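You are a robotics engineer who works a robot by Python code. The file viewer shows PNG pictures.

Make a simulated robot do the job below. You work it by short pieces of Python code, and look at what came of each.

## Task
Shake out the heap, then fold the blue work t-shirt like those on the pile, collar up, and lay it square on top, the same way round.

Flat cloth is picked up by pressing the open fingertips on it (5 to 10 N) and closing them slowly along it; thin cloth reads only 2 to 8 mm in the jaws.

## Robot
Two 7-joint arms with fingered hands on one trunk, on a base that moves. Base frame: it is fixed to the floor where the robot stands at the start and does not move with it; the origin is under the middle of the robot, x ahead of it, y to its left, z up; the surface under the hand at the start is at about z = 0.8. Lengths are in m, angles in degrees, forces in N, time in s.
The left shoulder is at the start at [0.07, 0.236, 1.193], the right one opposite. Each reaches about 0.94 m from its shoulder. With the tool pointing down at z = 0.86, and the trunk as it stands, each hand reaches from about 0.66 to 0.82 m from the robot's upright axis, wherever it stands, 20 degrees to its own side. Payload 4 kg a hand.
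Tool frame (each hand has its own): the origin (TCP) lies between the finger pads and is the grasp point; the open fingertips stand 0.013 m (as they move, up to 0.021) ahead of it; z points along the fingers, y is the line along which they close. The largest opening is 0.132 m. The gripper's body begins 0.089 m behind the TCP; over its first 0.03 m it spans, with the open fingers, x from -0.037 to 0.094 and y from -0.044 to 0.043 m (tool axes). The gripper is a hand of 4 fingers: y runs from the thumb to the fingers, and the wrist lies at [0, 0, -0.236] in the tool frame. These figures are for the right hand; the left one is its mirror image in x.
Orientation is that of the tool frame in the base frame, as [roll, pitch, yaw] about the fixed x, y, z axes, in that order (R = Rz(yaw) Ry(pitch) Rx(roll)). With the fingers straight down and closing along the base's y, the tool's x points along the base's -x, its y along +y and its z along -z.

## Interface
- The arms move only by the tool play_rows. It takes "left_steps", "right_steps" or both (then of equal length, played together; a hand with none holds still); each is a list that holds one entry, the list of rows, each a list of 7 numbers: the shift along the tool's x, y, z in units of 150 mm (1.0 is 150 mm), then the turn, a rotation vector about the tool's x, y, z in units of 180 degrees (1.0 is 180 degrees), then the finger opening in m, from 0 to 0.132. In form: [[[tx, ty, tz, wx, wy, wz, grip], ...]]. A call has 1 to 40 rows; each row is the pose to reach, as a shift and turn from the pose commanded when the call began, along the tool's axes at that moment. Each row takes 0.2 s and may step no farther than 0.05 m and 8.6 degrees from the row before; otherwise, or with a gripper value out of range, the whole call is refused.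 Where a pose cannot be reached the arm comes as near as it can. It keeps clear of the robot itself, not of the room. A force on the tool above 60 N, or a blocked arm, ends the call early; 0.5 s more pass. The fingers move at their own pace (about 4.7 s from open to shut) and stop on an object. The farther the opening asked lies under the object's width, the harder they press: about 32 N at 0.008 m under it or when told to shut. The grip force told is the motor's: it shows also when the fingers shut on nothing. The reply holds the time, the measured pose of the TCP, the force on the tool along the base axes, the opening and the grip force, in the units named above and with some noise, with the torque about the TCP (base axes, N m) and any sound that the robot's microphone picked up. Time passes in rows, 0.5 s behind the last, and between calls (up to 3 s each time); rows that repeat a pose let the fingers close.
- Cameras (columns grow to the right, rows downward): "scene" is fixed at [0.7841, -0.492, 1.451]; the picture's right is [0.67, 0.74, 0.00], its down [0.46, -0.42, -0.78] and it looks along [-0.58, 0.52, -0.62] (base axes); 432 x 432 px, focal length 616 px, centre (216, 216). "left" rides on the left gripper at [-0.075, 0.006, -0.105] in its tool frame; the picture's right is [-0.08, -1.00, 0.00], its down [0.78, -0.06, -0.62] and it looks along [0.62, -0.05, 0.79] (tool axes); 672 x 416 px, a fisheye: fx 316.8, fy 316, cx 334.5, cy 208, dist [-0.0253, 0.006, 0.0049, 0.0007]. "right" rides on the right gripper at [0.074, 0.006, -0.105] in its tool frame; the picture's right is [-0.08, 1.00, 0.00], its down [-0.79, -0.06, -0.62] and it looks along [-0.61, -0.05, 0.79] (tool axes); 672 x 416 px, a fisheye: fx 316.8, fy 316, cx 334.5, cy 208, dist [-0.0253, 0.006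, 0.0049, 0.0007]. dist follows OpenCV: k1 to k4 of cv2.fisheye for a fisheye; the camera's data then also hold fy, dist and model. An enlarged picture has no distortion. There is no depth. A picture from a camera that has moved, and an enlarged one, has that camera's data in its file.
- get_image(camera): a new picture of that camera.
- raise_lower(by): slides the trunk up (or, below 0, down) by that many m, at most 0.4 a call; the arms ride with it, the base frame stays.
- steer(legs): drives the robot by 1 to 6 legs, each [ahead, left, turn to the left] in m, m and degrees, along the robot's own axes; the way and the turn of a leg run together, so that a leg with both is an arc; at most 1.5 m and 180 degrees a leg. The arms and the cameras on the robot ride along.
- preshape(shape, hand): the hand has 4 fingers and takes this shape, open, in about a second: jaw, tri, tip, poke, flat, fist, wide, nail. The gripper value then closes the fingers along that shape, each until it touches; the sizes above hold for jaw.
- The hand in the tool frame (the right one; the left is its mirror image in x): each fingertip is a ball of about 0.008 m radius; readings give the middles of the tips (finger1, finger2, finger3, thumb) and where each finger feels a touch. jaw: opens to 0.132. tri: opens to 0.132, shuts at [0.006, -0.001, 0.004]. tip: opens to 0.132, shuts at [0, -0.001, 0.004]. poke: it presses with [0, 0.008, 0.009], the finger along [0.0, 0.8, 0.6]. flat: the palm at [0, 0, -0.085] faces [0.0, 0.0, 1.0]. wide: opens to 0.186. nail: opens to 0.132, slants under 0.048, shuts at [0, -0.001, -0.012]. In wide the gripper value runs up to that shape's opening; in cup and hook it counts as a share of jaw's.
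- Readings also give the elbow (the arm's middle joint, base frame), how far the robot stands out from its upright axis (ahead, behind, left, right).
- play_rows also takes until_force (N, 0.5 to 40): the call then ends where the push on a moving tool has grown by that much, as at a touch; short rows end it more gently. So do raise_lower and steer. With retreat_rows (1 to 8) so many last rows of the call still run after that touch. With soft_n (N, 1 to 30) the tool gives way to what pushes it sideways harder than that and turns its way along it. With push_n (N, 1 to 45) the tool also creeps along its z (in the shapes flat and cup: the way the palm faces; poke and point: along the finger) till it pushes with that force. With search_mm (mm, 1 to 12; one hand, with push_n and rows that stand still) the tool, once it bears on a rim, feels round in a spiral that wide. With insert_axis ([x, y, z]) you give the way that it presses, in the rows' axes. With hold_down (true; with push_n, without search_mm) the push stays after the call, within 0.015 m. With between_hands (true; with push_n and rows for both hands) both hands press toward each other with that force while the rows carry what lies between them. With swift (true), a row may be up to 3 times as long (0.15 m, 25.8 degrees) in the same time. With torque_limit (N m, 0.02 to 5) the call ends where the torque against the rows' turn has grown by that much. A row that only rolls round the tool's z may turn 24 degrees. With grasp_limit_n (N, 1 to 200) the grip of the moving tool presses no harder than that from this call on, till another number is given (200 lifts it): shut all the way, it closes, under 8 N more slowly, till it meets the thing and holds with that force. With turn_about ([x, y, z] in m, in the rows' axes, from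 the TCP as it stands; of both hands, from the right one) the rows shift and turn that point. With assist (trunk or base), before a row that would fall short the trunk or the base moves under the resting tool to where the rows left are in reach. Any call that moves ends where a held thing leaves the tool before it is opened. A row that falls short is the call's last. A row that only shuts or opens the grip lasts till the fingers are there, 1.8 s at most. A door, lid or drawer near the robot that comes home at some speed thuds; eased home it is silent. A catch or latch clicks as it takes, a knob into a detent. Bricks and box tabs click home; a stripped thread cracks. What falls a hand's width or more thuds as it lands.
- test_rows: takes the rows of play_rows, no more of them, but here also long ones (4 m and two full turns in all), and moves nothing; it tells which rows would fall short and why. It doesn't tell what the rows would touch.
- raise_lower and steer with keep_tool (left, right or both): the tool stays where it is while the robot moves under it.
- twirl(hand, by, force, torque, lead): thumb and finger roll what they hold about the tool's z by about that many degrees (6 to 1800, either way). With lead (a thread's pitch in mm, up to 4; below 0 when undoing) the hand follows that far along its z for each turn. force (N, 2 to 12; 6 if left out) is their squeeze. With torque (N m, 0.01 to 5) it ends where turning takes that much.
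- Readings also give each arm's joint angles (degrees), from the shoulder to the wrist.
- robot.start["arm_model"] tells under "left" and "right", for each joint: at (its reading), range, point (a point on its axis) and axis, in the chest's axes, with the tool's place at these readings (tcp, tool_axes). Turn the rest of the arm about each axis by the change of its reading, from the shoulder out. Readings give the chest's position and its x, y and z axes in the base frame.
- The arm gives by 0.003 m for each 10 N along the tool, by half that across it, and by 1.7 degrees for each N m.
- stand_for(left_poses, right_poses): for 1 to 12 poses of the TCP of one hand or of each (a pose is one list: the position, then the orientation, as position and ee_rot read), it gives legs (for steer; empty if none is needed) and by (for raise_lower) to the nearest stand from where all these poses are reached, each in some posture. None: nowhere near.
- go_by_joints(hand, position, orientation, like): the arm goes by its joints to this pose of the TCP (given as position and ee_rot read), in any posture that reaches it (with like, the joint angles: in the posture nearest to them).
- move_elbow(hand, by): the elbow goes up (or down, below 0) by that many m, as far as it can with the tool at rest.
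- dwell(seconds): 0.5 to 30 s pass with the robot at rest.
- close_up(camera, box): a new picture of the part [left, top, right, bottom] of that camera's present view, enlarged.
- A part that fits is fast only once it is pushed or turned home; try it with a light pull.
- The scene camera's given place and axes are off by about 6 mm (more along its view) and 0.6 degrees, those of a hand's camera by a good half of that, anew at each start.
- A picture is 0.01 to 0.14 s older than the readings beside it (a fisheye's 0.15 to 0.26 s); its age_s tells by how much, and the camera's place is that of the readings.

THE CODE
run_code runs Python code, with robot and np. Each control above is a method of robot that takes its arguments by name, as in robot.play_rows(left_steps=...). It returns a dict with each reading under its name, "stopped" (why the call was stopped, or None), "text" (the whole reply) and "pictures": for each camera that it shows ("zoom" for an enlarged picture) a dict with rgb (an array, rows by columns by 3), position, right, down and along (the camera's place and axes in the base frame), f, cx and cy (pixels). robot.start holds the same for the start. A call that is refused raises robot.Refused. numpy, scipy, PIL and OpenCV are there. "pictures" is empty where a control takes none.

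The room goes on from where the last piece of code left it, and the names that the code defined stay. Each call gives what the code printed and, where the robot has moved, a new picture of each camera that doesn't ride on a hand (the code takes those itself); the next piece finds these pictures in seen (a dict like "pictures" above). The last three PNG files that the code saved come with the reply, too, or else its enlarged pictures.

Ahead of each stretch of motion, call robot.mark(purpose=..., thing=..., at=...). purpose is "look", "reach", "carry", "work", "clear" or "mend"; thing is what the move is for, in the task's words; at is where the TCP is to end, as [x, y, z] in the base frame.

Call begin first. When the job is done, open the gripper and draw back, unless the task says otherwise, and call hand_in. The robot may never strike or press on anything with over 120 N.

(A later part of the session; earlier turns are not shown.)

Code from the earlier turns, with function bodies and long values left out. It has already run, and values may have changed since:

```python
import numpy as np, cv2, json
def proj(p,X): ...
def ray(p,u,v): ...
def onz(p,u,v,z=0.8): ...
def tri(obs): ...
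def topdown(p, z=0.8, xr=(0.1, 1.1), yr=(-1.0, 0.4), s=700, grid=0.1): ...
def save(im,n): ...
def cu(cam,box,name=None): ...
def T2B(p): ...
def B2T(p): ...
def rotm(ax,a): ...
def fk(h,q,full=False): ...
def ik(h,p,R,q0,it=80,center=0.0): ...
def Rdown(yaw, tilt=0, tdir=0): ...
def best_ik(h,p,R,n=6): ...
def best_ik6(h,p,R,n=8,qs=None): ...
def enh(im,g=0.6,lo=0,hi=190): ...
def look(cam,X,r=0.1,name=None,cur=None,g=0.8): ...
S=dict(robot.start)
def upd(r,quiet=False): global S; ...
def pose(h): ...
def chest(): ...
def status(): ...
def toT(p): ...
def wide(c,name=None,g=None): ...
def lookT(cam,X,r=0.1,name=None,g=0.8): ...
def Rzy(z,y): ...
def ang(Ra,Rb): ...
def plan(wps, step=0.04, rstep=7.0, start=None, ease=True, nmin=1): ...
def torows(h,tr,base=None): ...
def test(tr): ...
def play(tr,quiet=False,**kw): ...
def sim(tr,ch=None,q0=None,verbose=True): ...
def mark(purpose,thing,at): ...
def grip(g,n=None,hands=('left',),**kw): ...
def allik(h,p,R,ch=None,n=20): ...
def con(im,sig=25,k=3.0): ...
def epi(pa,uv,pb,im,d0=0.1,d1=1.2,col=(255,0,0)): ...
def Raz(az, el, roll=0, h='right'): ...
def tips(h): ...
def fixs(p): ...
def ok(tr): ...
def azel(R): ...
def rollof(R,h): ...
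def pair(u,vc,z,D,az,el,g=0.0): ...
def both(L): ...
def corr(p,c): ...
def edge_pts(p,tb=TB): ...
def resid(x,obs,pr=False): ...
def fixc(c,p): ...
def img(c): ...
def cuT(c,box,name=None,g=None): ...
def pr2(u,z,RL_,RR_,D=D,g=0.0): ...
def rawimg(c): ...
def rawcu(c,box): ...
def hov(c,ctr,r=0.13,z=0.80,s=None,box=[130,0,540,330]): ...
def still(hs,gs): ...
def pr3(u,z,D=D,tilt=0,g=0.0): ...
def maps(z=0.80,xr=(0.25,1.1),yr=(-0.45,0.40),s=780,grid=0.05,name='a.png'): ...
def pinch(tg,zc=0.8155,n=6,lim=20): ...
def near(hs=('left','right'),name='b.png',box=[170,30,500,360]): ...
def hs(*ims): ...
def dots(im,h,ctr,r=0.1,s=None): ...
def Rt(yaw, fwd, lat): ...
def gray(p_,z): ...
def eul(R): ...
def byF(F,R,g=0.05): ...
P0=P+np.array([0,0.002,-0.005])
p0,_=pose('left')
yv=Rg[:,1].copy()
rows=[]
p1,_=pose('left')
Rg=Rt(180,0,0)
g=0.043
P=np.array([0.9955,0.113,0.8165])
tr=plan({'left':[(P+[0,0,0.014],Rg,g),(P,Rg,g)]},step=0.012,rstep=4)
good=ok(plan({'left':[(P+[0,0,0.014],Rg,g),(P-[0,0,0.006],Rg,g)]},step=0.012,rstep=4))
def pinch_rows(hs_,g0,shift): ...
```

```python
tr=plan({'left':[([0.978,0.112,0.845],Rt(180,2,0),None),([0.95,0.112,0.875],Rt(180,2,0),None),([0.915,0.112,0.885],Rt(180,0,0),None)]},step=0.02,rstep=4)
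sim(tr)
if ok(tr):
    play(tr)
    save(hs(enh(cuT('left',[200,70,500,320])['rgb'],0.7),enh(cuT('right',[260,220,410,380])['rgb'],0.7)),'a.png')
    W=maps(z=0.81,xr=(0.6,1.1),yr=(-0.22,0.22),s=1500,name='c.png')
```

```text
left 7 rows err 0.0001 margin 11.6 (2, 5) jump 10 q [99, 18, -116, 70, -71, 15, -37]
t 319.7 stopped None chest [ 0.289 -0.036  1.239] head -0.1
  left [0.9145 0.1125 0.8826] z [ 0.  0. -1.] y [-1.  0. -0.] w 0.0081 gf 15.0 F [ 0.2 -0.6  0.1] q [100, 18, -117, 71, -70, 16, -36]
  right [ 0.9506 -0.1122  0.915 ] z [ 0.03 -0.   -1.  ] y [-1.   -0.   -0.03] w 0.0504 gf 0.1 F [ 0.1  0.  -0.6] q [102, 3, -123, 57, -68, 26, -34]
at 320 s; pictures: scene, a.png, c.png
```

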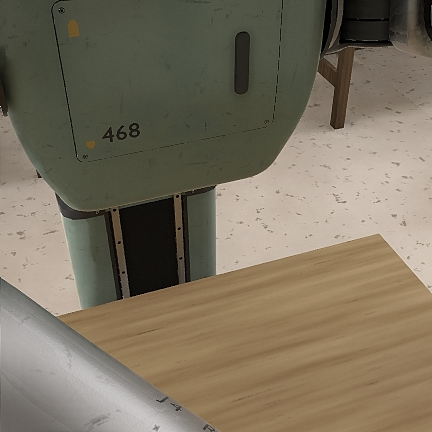

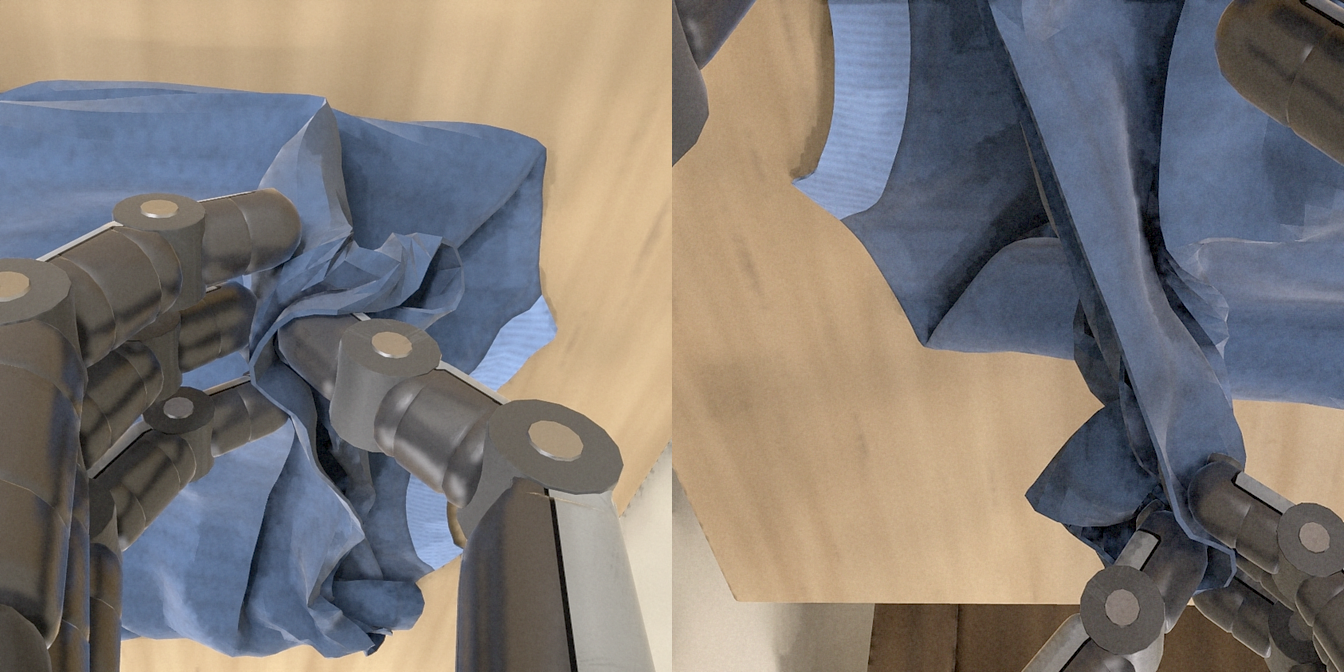

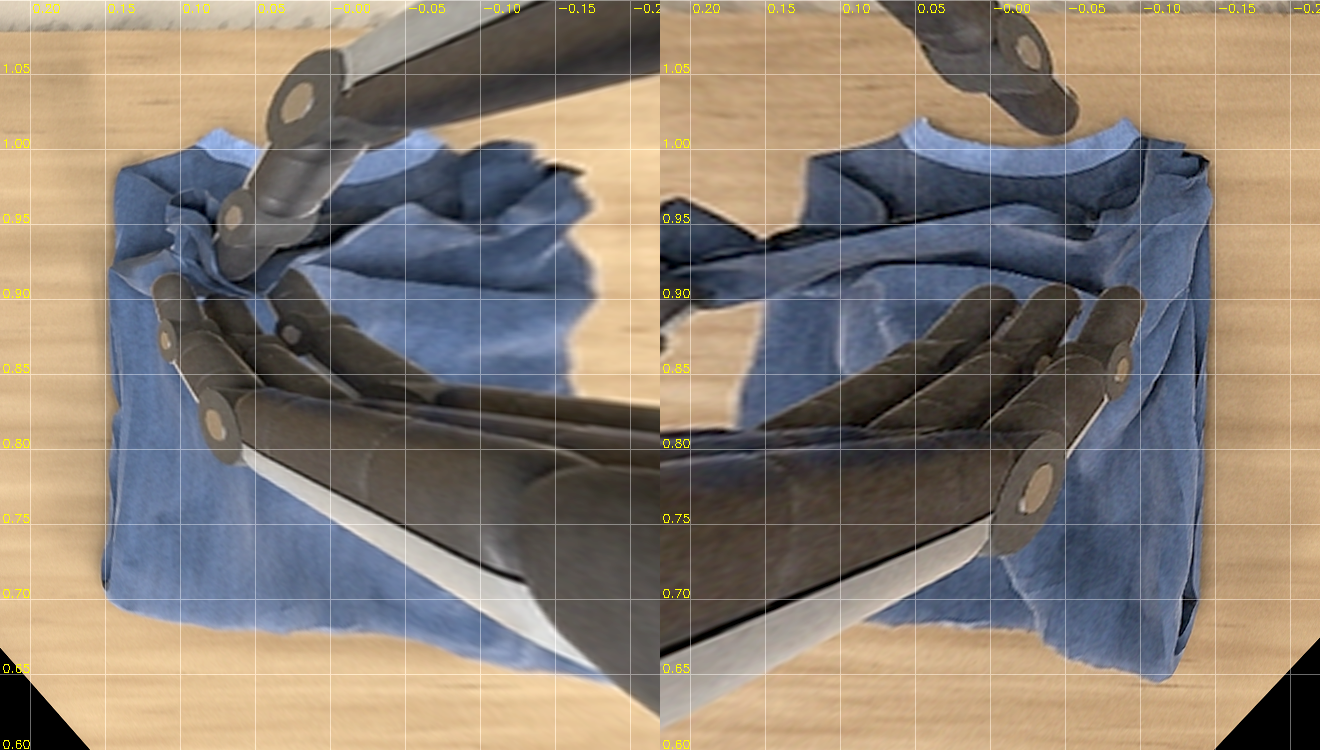

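```python
tr=plan({'left':[([0.875,0.108,0.932],Rt(180,0,0),None)]},step=0.02,rstep=4)
sim(tr)
if ok(tr):
    play(tr)
    save(hs(enh(cuT('left',[200,70,500,320])['rgb'],0.7),enh(cuT('right',[260,120,480,400])['rgb'],0.7)),'a.png')
    W=maps(z=0.82,xr=(0.6,1.1),yr=(-0.22,0.22),s=1500,name='c.png')
```

```text
left 5 rows err 0.0 margin 13.1 (1, 5) jump 4 q [107, 22, -117, 85, -71, 18, -28]
t 322.5 stopped None chest [ 0.289 -0.036  1.239] head -0.1
  left [0.875  0.1082 0.9319] z [-0.01 -0.   -1.  ] y [-1.   -0.01  0.01] w 0.0029 gf 15.0 F [ 0.4 -0.8 -0.2] q [105, 24, -113, 84, -74, 15, -29]
  right [ 0.9506 -0.112   0.9149] z [ 0.03 -0.   -1.  ] y [-1.   -0.   -0.03] w 0.0504 gf 0.0 F [ 0.  -0.1 -0.4] q [102, 3, -123, 57, -68, 26, -34]
at 323 s; pictures: scene, a.png, c.png
```

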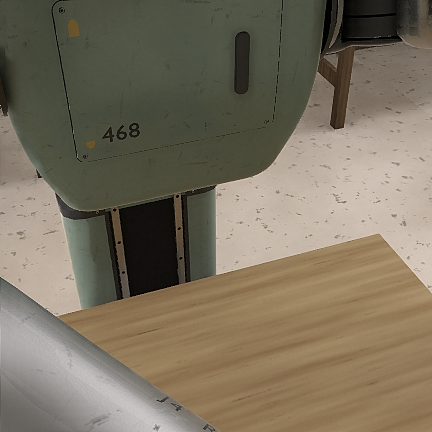

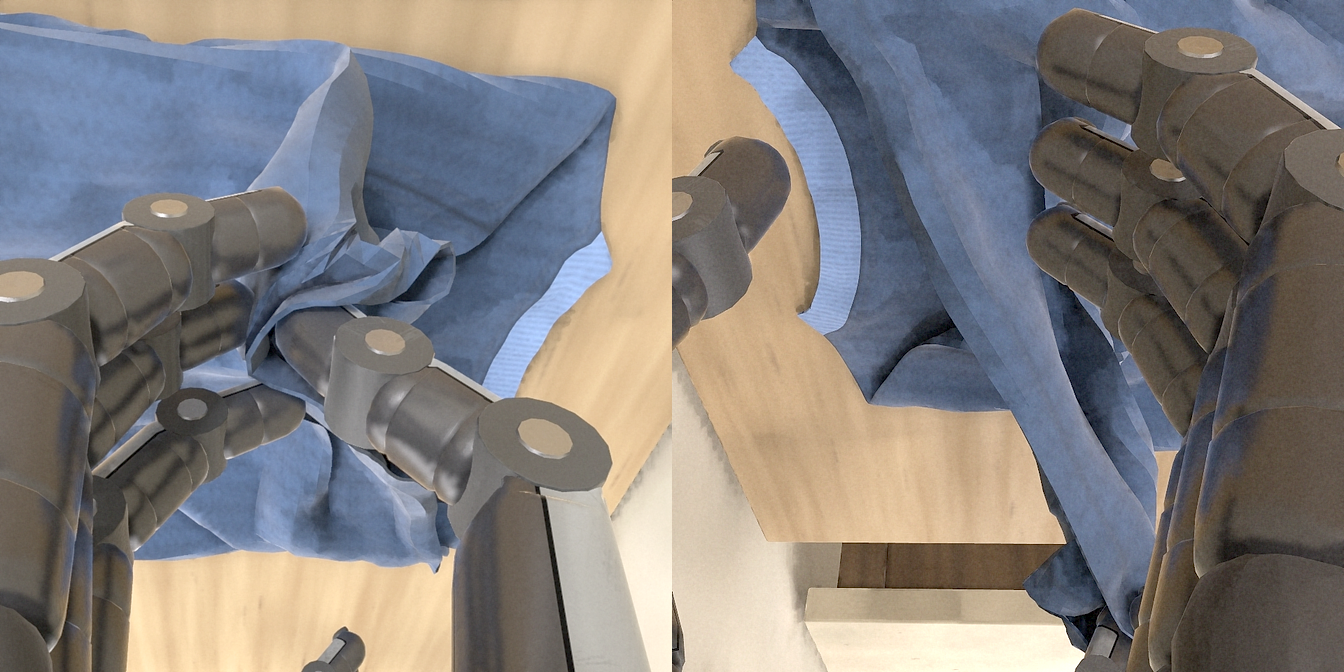

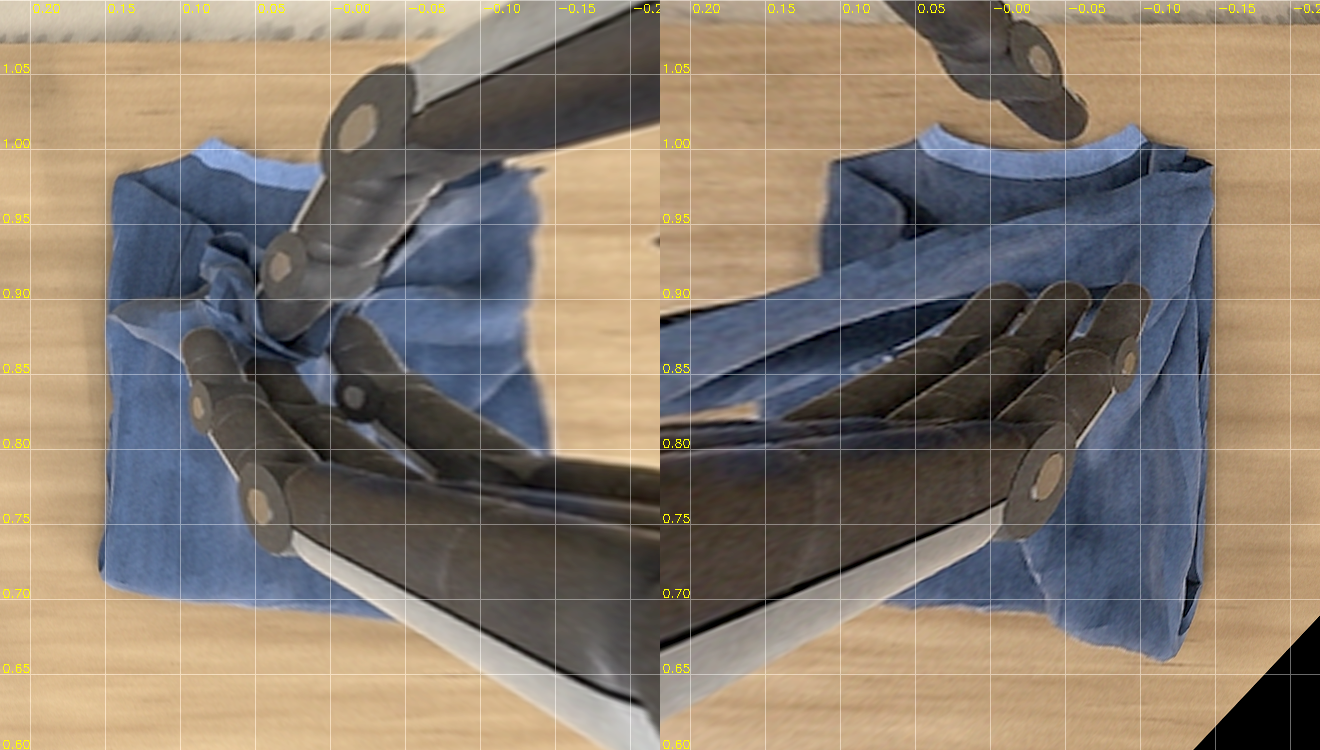

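```python
Rv=Rt(180,0,0)
wp={'left':[([0.868,0.112,0.893],Rv,None),([0.895,0.116,0.862],Rv,None),([0.941,0.116,0.839],Rv,None)],
    'right':[([0.951,-0.111,0.895],Rt(180,1,0),0.05),([0.952,-0.110,0.875],Rv,0.05),([0.953,-0.109,0.856],Rv,0.05)]}
tr=plan(wp,step=0.016,rstep=4)
sim(tr)
if ok(tr):
    mark('mend','blue work t-shirt: lay the left hem corner flush on the shoulder',[0.941,0.116,0.839])
    play(tr)
    near(box=[170,60,500,330],name='b.png')
    W=maps(z=0.815,xr=(0.78,1.06),yr=(-0.2,0.2),s=1650,name='c.png')
```

```text
left 10 rows err 0.0001 margin 13.2 (9, 5) jump 6 q [91, 14, -114, 56, -71, 14, -45]
right 10 rows err 0.0 margin 11.7 (5, 5) jump 4 q [92, -1, -117, 42, -72, 21, -44]
t 325.3 stopped None chest [ 0.289 -0.036  1.239] head -0.1
  left [0.9411 0.1153 0.8395] z [ 0.  0. -1.] y [-1.    0.01  0.  ] w 0.0029 gf 15.3 F [-0.1 -0.4  0.5] q [94, 13, -119, 58, -67, 18, -42]
  right [ 0.9526 -0.1092  0.8565] z [ 0. -0. -1.] y [-1. -0. -0.] w 0.0504 gf 0.1 F [ 0.1  0.1 -0.2] q [96, -1, -126, 48, -65, 28, -37]
at 325 s; pictures: scene, b.png, c.png
```

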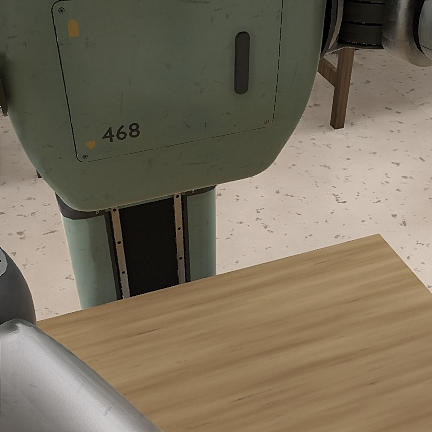

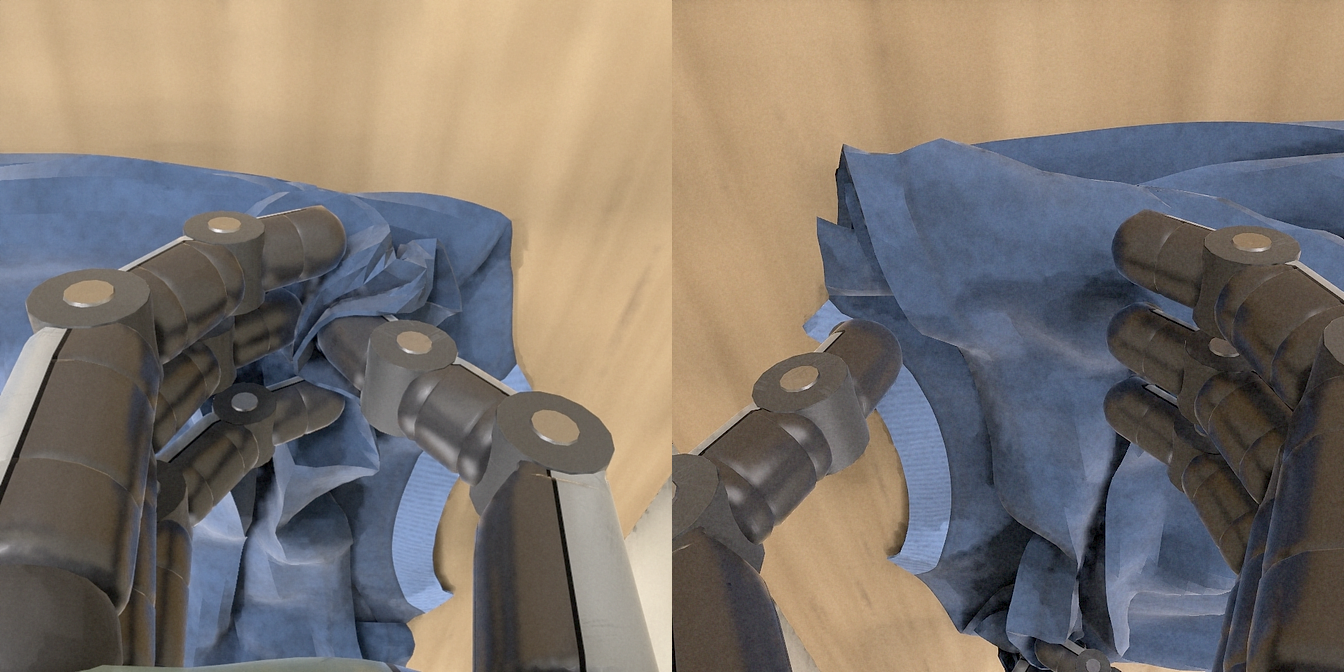

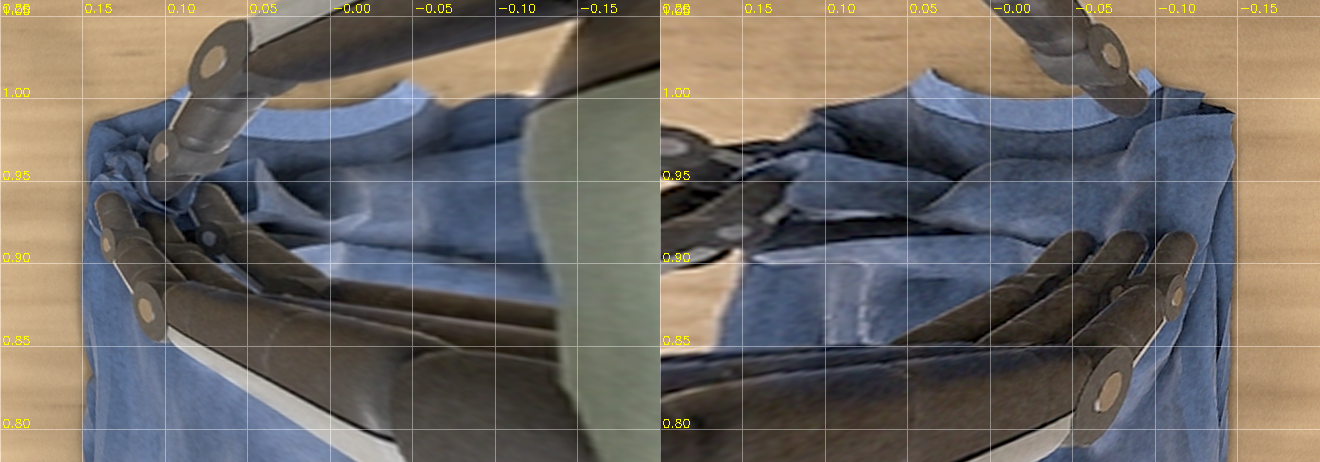

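```python
mark('reach','blue work t-shirt: shoulder corners with the hem on them',[0.958,0.112,0.818])
r=upd(robot.steer(legs=[[0.03,0.0,0]],keep_tool='both'))
if not r['stopped']:
    Rb=Rt(180,-6,0)
    wp={'left':[([0.953,0.115,0.837],Rt(180,-1,0),0.0),([0.957,0.113,0.839],Rt(180,-4,0),0.025),([0.958,0.112,0.842],Rb,0.047)],
        'right':[([0.954,-0.110,0.852],Rt(180,-2,0),0.05),([0.957,-0.112,0.847],Rt(180,-4,0),0.047),([0.960,-0.113,0.843],Rb,0.047)]}
    tr=plan(wp,step=0.008,rstep=2,nmin=9)
    sim(tr)
    if ok(tr):
        play(tr)
        near(box=[170,70,500,330],name='b.png')
        ims=[]
        for h in ('left','right'):
            ctr=pose(h)[0]; p,im=hov(h,ctr,r=0.08,z=0.812); ims.append(dots(im,h,ctr,r=0.08))
        save(np.hstack(ims),'a.png')
        print([tips(h).round(3) for h in ('left','right')])
```

```text
t 327.1 stopped None chest [ 0.319 -0.036  1.24 ] head 0.0
  left [0.9418 0.1157 0.8393] z [ 0.  0. -1.] y [-1.    0.01 -0.  ] w 0.0029 gf 15.5 F [-0.1 -0.4  0.3] q [95, 18, -118, 70, -66, 13, -36]
  right [ 0.9523 -0.1092  0.856 ] z [ 0. -0. -1.] y [-1. -0. -0.] w 0.0504 gf 0.1 F [0.1 0.5 0. ] q [97, 5, -122, 61, -65, 21, -31]
left 9 rows err 0.0001 margin 10.9 (8, 5) jump 5 q [92, 8, -120, 49, -73, 24, -48]
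right 9 rows err 0.0001 margin 11.5 (7, 5) jump 6 q [91, -4, -124, 39, -72, 31, -45]
t 329.4 stopped None chest [ 0.319 -0.036  1.24 ] head 0.0
  left [0.9579 0.1118 0.8421] z [-0.1   0.   -0.99] y [-0.99 -0.    0.1 ] w 0.0465 gf 0.0 F [-0.1 -0.6  0.3] q [94, 9, -122, 52, -70, 26, -45]
  right [ 0.9605 -0.1127  0.8435] z [-0.1   0.   -0.99] y [-0.99 -0.    0.1 ] w 0.0471 gf 0.1 F [-0.2  0.7 -0.5] q [93, -3, -129, 44, -68, 34, -40]
[array([[0.927, 0.135, 0.84 ],
       [0.928, 0.112, 0.841],
       [0.927, 0.089, 0.84 ],
       [0.99 , 0.112, 0.834]]), array([[ 0.929, -0.136,  0.842],
       [ 0.929, -0.113,  0.841],
       [ 0.93 , -0.089,  0.842],
       [ 0.994, -0.113,  0.837]])]
at 330 s; pictures: scene, b.png, a.png
```

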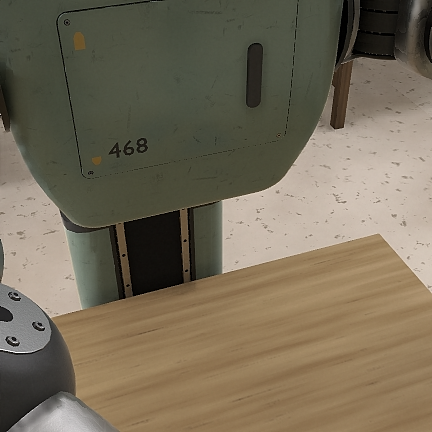

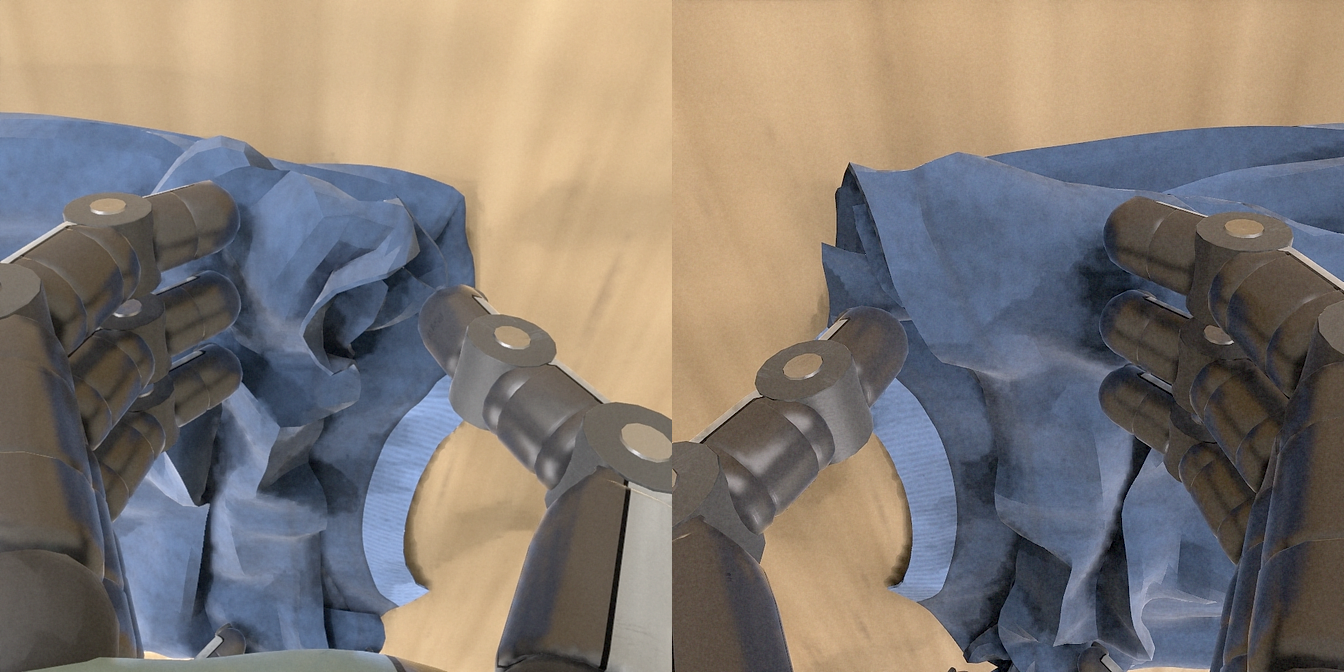

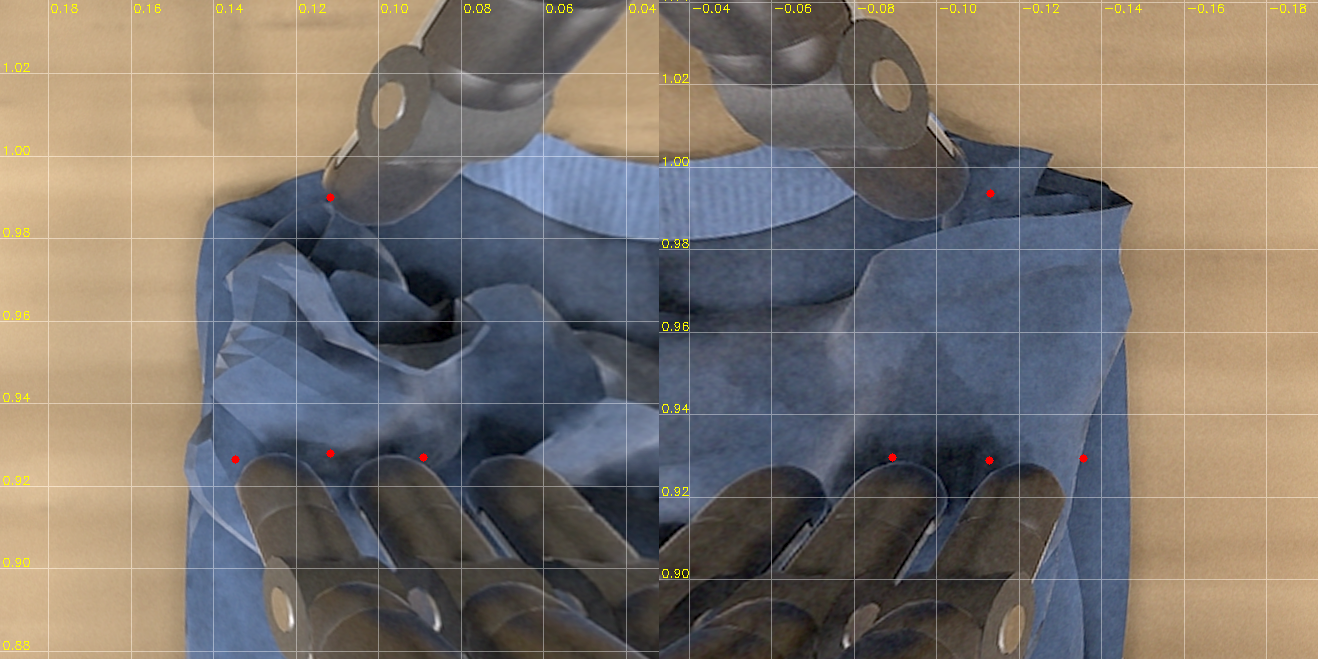

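```python
tr=plan({'left':[([0.956,0.113,0.8195],Rb,None)],'right':[([0.956,-0.112,0.8195],Rb,None)]},step=0.012)
if ok(tr):
    play(tr,until_force=9)
    print([l for l in S['text'].split('\n') if 'touch' in l or 'torque' in l])
    print([k for k in S.keys()])
    for h in ('left','right'): print(h,B2T(S[h+'_ft_force']).round(1),[ (k,S[k]) for k in S if k.startswith(h) and ('torque' in k or 'touch' in k)], tips(h).round(4))
```

```text
t 331.1 stopped None chest [ 0.318 -0.036  1.241] head 0.0
  left [0.9556 0.1129 0.8213] z [-0.11 -0.01 -0.99] y [-0.99  0.    0.11] w 0.0463 gf 0.1 F [ 0.9 -0.1  4.2] q [91, 8, -123, 50, -69, 26, -46]
  right [ 0.9563 -0.1124  0.8227] z [-0.1  -0.01 -0.99] y [-0.99  0.    0.1 ] w 0.0465 gf 0.1 F [-0.  -0.8  8.1] q [91, -4, -129, 42, -66, 33, -39]
['left_ft_torque: [0.1, 0.06, -0.02]', 'right_ft_torque: [-0.11, -0.16, -0.01]']
['stopped', 'text', 'time_s', 'left_position', 'left_ee_rot', 'left_ft_force', 'left_ft_torque', 'left_width', 'left_grip_force', 'left_shape', 'left_fingertips', 'left_joint angles', 'left_elbow', 'right_position', 'right_ee_rot', 'right_ft_force', 'right_ft_torque', 'right_width', 'right_grip_force', 'right_shape', 'right_fingertips', 'right_joint angles', 'right_elbow', 'trunk travel left (down, up)', 'robot x, y, heading', 'stands out', 'chest position', 'chest axes', 'pictures', 'arm_model', "left joints allow a turn about the tool's z of", 'left_mean force', 'right_mean force', "right joints allow a turn about the tool's z of", 'right hand out of reach, approached as far as the arm can', 'stopped in row 6 (left hand)', 'right_touch', 'left_touch', 'stopped in row 3 (left hand)']
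left [ 0.9 -0.1  4.2] [('left_ft_torque', [0.1, 0.06, -0.02]), ('left_touch', [None, [0.001, 0.0099, 0.0125], None, None])] [[0.9242 0.1358 0.8198]
 [0.9255 0.1127 0.8199]
 [0.9245 0.0902 0.82  ]
 [0.9877 0.1127 0.8134]]
right [-0.  -0.8  8.1] [('right_ft_torque', [-0.11, -0.16, -0.01]), ('right_touch', [None, [-0.001, 0.0104, 0.0145], None, None])] [[ 0.925  -0.1353  0.8211]
 [ 0.9245 -0.1124  0.8202]
 [ 0.9245 -0.0898  0.8207]
 [ 0.9871 -0.1131  0.8168]]
at 331 s; pictures: scene
```

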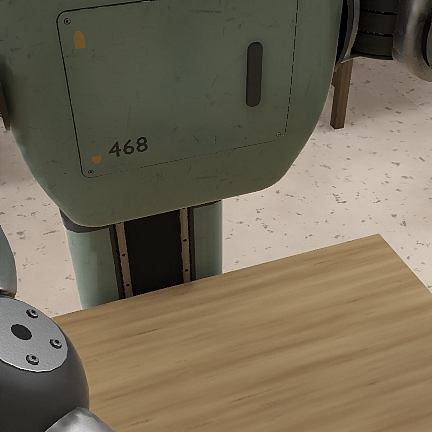

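```python
g0=0.047
gs=[g0,g0,g0,g0]+list(np.arange(g0-0.005,0.002,-0.005))+[0.0,0.0]; tr={}
for h,(t0,t1) in {'left':(-9,-15),'right':(-6,-11)}.items():
    p0,_=pose(h); L=[]
    for k,gg in enumerate(gs):
        f=min(1,(g0-gg)/(g0-0.014)); t=(-6+(t0+6)*min(1,(k+1)/2))+(t1-t0)*f
        L.append((p0+np.array([-0.014*f,0,0]),Rt(180,t,0),float(gg)))
    tr[h]=L
sim(tr)
if ok(tr):
    mark('work','blue work t-shirt: pinch hem and shoulders together',[0.942,0.113,0.819])
    play(tr,push_n=9,grasp_limit_n=20)
    for h in ('left','right'): print(h,B2T(S[h+'_ft_torque']).round(2),S[h+'_fingertips'],tips(h).round(4).tolist())
    near(box=[200,90,470,330],name='b.png')
    save(hs(enh(cuT('left',[290,290,400,400])['rgb'],0.7),enh(cuT('right',[275,290,385,400])['rgb'],0.7)),'a.png')
```

```text
left 14 rows err 0.0 margin 3.7 (13, 3) jump 7 q [90, -3, -143, 36, -67, 52, -48]
right 14 rows err 0.0 margin 10.7 (13, 3) jump 6 q [90, -8, -136, 35, -68, 45, -42]
t 335.3 stopped None chest [ 0.318 -0.036  1.241] head 0.0
  left [0.9425 0.113  0.8186] z [-0.25  0.   -0.97] y [-0.97 -0.    0.25] w 0.0172 gf 19.6 F [ 2.2 -1.   9.5] q [88, -4, -140, 30, -73, 49, -54]
  right [ 0.943  -0.1124  0.8205] z [-0.19  0.   -0.98] y [-0.98 -0.    0.19] w 0.0109 gf 19.6 F [2.4 0.3 9.8] q [89, -8, -136, 34, -68, 45, -43]
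left [ 0.08  0.02 -0.03] [[-0.0229, 0.0124, 0.0031], [-0.0002, 0.0169, 0.0053], [0.0231, 0.0134, 0.0041], [0.0003, -0.0102, -0.0003]] [[0.9298, 0.1359, 0.8188], [0.9248, 0.1132, 0.8178], [0.9285, 0.0899, 0.818], [0.9525, 0.1127, 0.8163]]
right [-0.03  0.12 -0.03] [[0.0239, 0.0102, 0.004], [0.0005, 0.0138, 0.0049], [-0.0232, 0.008, 0.0028], [0.0005, -0.0065, 0.0001]] [[0.9322, -0.1363, 0.8185], [0.9285, -0.1129, 0.8184], [0.9346, -0.0892, 0.8193], [0.9493, -0.1129, 0.8191]]
at 335 s; pictures: scene, b.png, a.png
```

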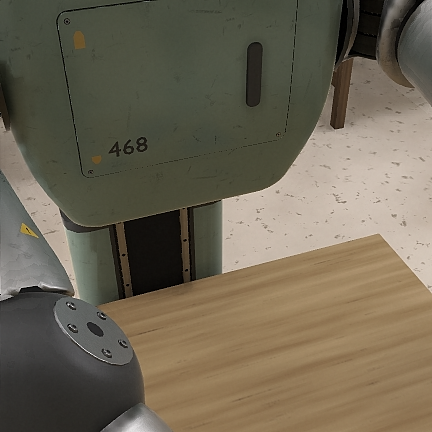

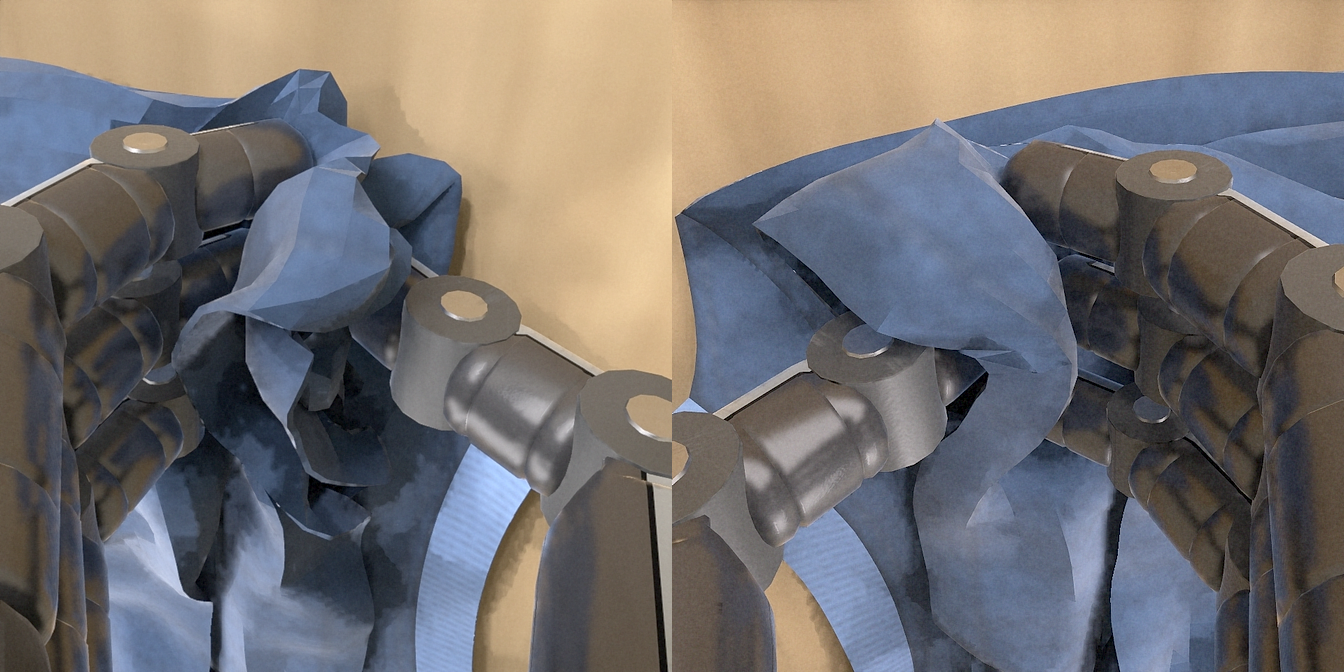

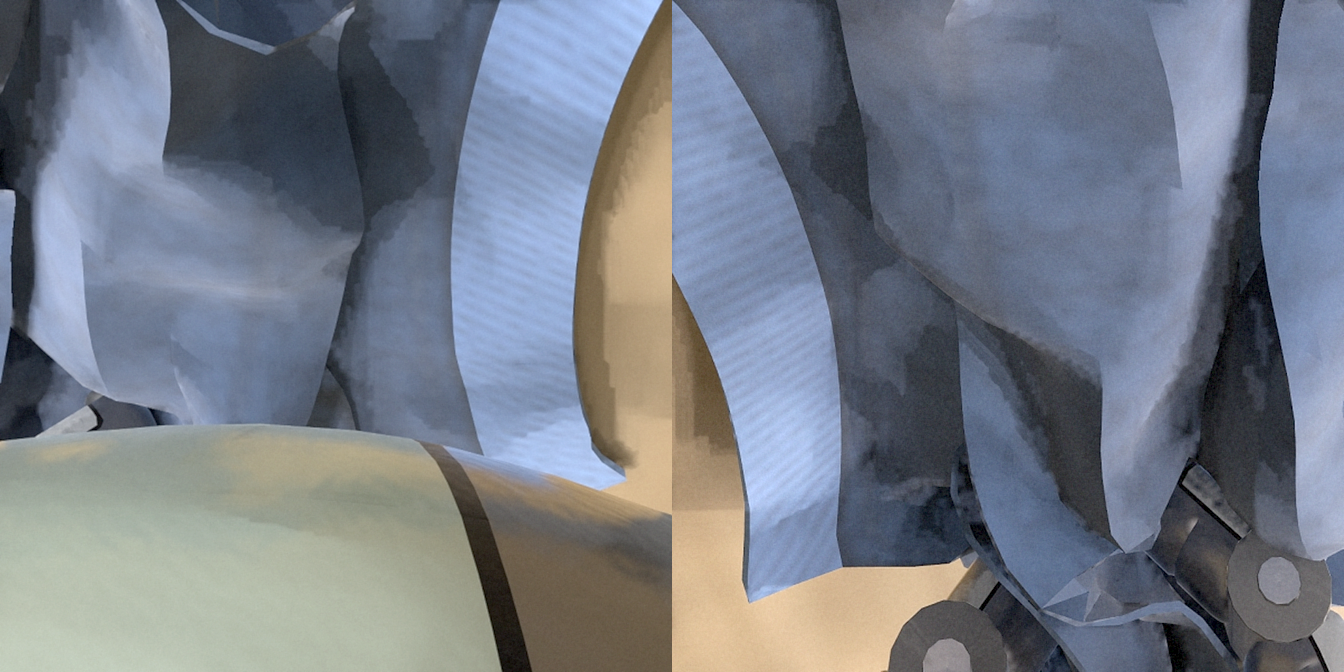

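```python
ims=[]
for h in ('left','right'):
    ctr=np.array([0.957,pose(h)[0][1]]); p,im=hov(h,ctr,r=0.08,z=0.806); ims.append(dots(im,h,ctr,r=0.08))
save(np.hstack(ims),'a.png')
W=maps(z=0.806,xr=(0.80,1.08),yr=(-0.2,0.2),s=1650,name='c.png')
```

```text
at 335 s; pictures: a.png, c.png
```

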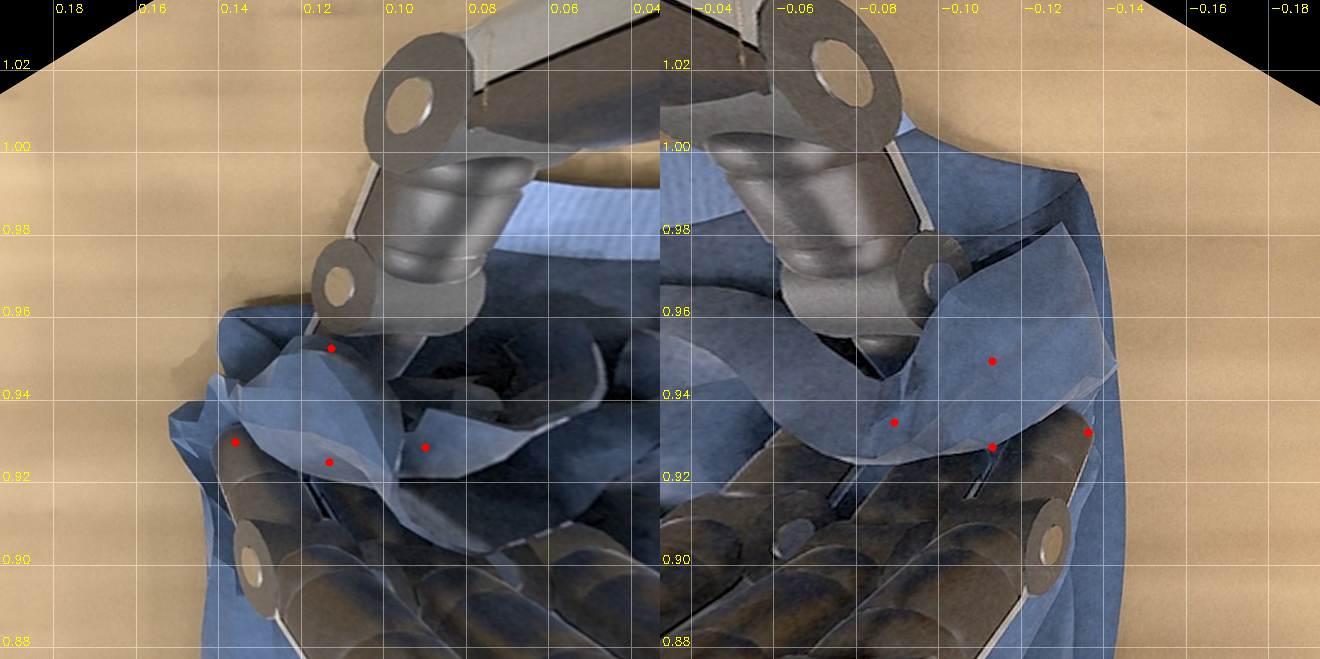

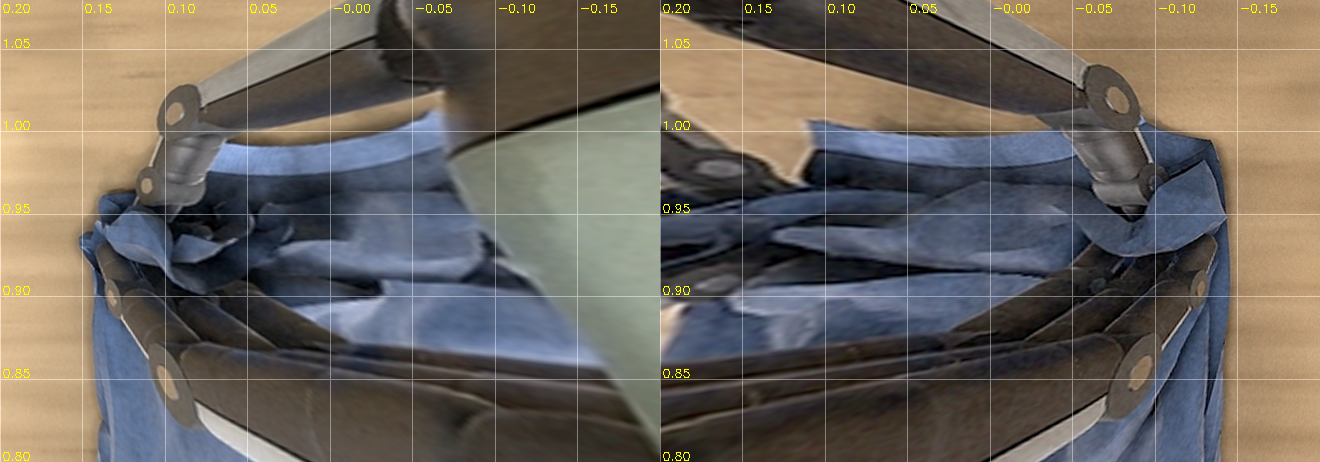

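```python
mark('mend','blue work t-shirt: right shoulder corner missed by the pinch',[0.958,-0.108,0.82])
wp={'right':[([0.938,-0.112,0.833],Rt(180,-9,0),0.0),([0.944,-0.111,0.838],Rt(183,-7,0),0.025),([0.956,-0.108,0.838],Rt(186,-7,0),0.054)]}
tr=plan(wp,step=0.007,rstep=2,nmin=10)
sim(tr)
if ok(tr):
    play(tr)
    h='right'; ctr=pose(h)[0]; p,im=hov(h,ctr,r=0.08,z=0.806); dots(im,h,ctr,r=0.08)
    save(hs(im,enh(cuT('right',[200,90,470,330])['rgb'],0.7)),'a.png'); print(tips(h).round(3))
```

```text
right 10 rows err 0.0 margin 11.3 (0, 3) jump 5 q [91, -6, -128, 37, -71, 35, -50]
t 337.9 stopped None chest [ 0.318 -0.036  1.241] head 0.0
  left [0.9426 0.113  0.8187] z [-0.26  0.   -0.97] y [-0.97 -0.    0.26] w 0.0164 gf 20.3 F [ 1.2 -1.2  9.8] q [88, -4, -140, 30, -73, 49, -54]
  right [ 0.954  -0.1075  0.8337] z [-0.13  0.   -0.99] y [-0.99 -0.1   0.13] w 0.0528 gf 0.1 F [-0.1  0.4 -0.1] q [92, -5, -130, 42, -67, 36, -45]
[[ 0.921 -0.134  0.834]
 [ 0.921 -0.112  0.833]
 [ 0.918 -0.088  0.833]
 [ 0.989 -0.104  0.825]]
at 338 s; pictures: scene, a.png
```

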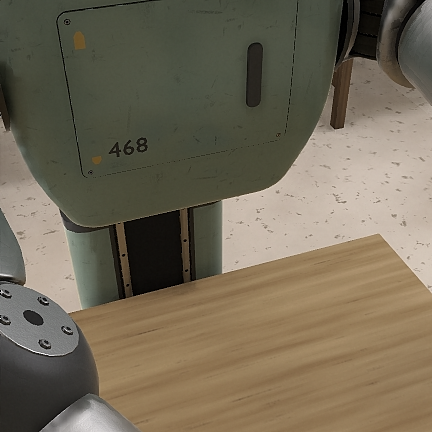

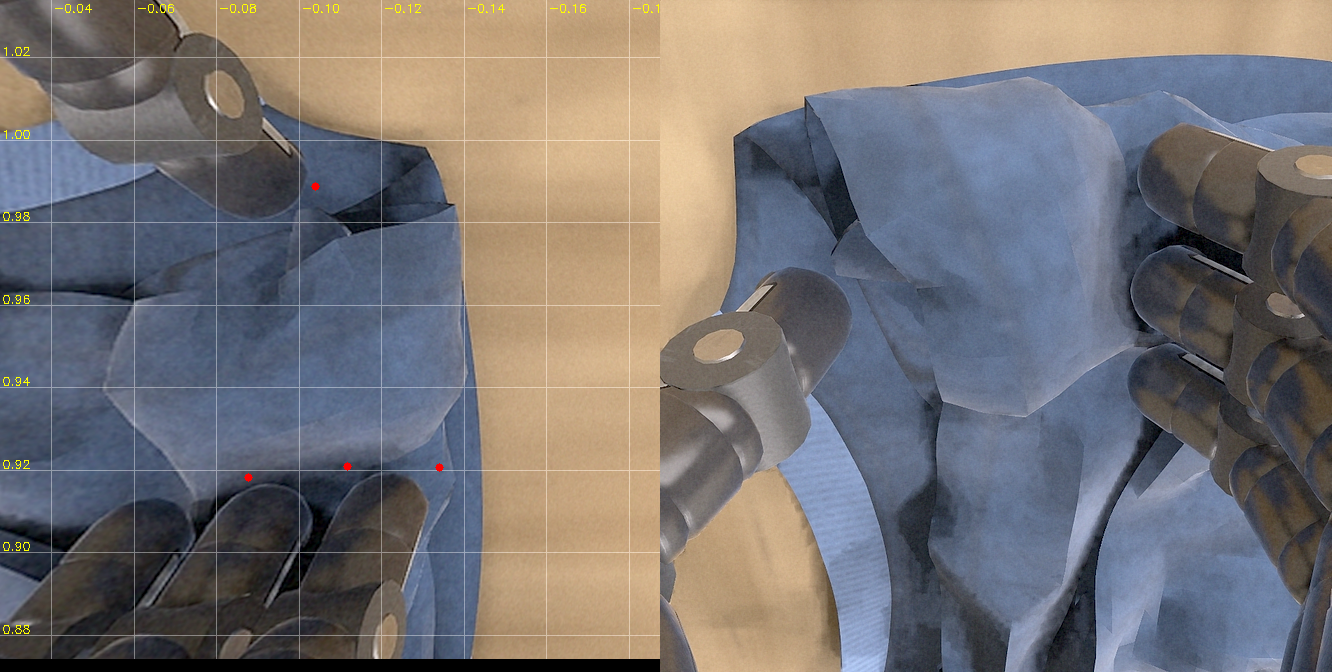

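```python
g0=0.054; Rr=Rt(184,-8,0)
tr=plan({'right':[([0.959,-0.110,0.829],Rr,None),([0.959,-0.110,0.8195],Rr,None)]},step=0.01,rstep=2)
sim(tr)
if ok(tr):
    play(tr,until_force=9)
    print(B2T(S['right_ft_torque']).round(2),tips('right').round(4).tolist())
    gs=[g0,g0,g0]+list(np.arange(g0-0.005,0.002,-0.005))+[0.0,0.0]
    p0,_=pose('right'); L=[]
    for gg in gs:
        f=min(1,(g0-gg)/(g0-0.014))
        L.append((p0+np.array([-0.016*f,-0.001*f,0]),Rt(184-4*f,-8-6*f,0),float(gg)))
    tr={'right':L}; sim(tr)
    if ok(tr):
        play(tr,push_n=9,grasp_limit_n=20)
        h='right'; ctr=np.array([0.957,-0.11]); p,im=hov(h,ctr,r=0.08,z=0.806); dots(im,h,ctr,r=0.08)
        save(hs(im,enh(cuT('right',[200,90,470,330])['rgb'],0.7)),'a.png'); print(tips(h).round(3))
```

```text
right 3 rows err 0.0 margin 10.7 (2, 3) jump 7 q [89, -9, -136, 33, -66, 43, -46]
t 339.1 stopped None chest [ 0.318 -0.036  1.241] head 0.0
  left [0.9424 0.113  0.8188] z [-0.25  0.   -0.97] y [-0.97 -0.    0.25] w 0.0164 gf 20.1 F [ 1.9 -0.9  9.2] q [88, -4, -140, 30, -73, 49, -54]
  right [ 0.9593 -0.1105  0.8218] z [-0.13  0.   -0.99] y [-0.99 -0.07  0.13] w 0.0533 gf 0.0 F [-0.2  0.2  5.2] q [90, -8, -134, 35, -66, 41, -46]
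[-0.07 -0.04  0.01] [[0.9253, -0.1362, 0.8223], [0.9244, -0.113, 0.8215], [0.923, -0.0901, 0.8222], [0.994, -0.1081, 0.8131]]
right 15 rows err 0.0373 margin 0.6 (8, 3) jump 3 q [90, -12, -146, 32, -59, 59, -36]
t 341.6 stopped None chest [ 0.318 -0.036  1.241] head 0.0
  left [0.9424 0.113  0.8188] z [-0.25  0.   -0.97] y [-0.97 -0.    0.25] w 0.0164 gf 19.8 F [ 1.8 -0.8  9.4] q [88, -4, -140, 30, -73, 49, -54]
  right [ 0.9462 -0.111   0.8198] z [-0.22 -0.   -0.98] y [-0.98 -0.01  0.22] w 0.0195 gf 7.3 F [ 1. -0.  9.] q [87, -13, -147, 27, -65, 56, -43]
[[ 0.931 -0.133  0.819]
 [ 0.929 -0.111  0.821]
 [ 0.931 -0.088  0.82 ]
 [ 0.956 -0.111  0.817]]
at 342 s; pictures: scene, a.png
```

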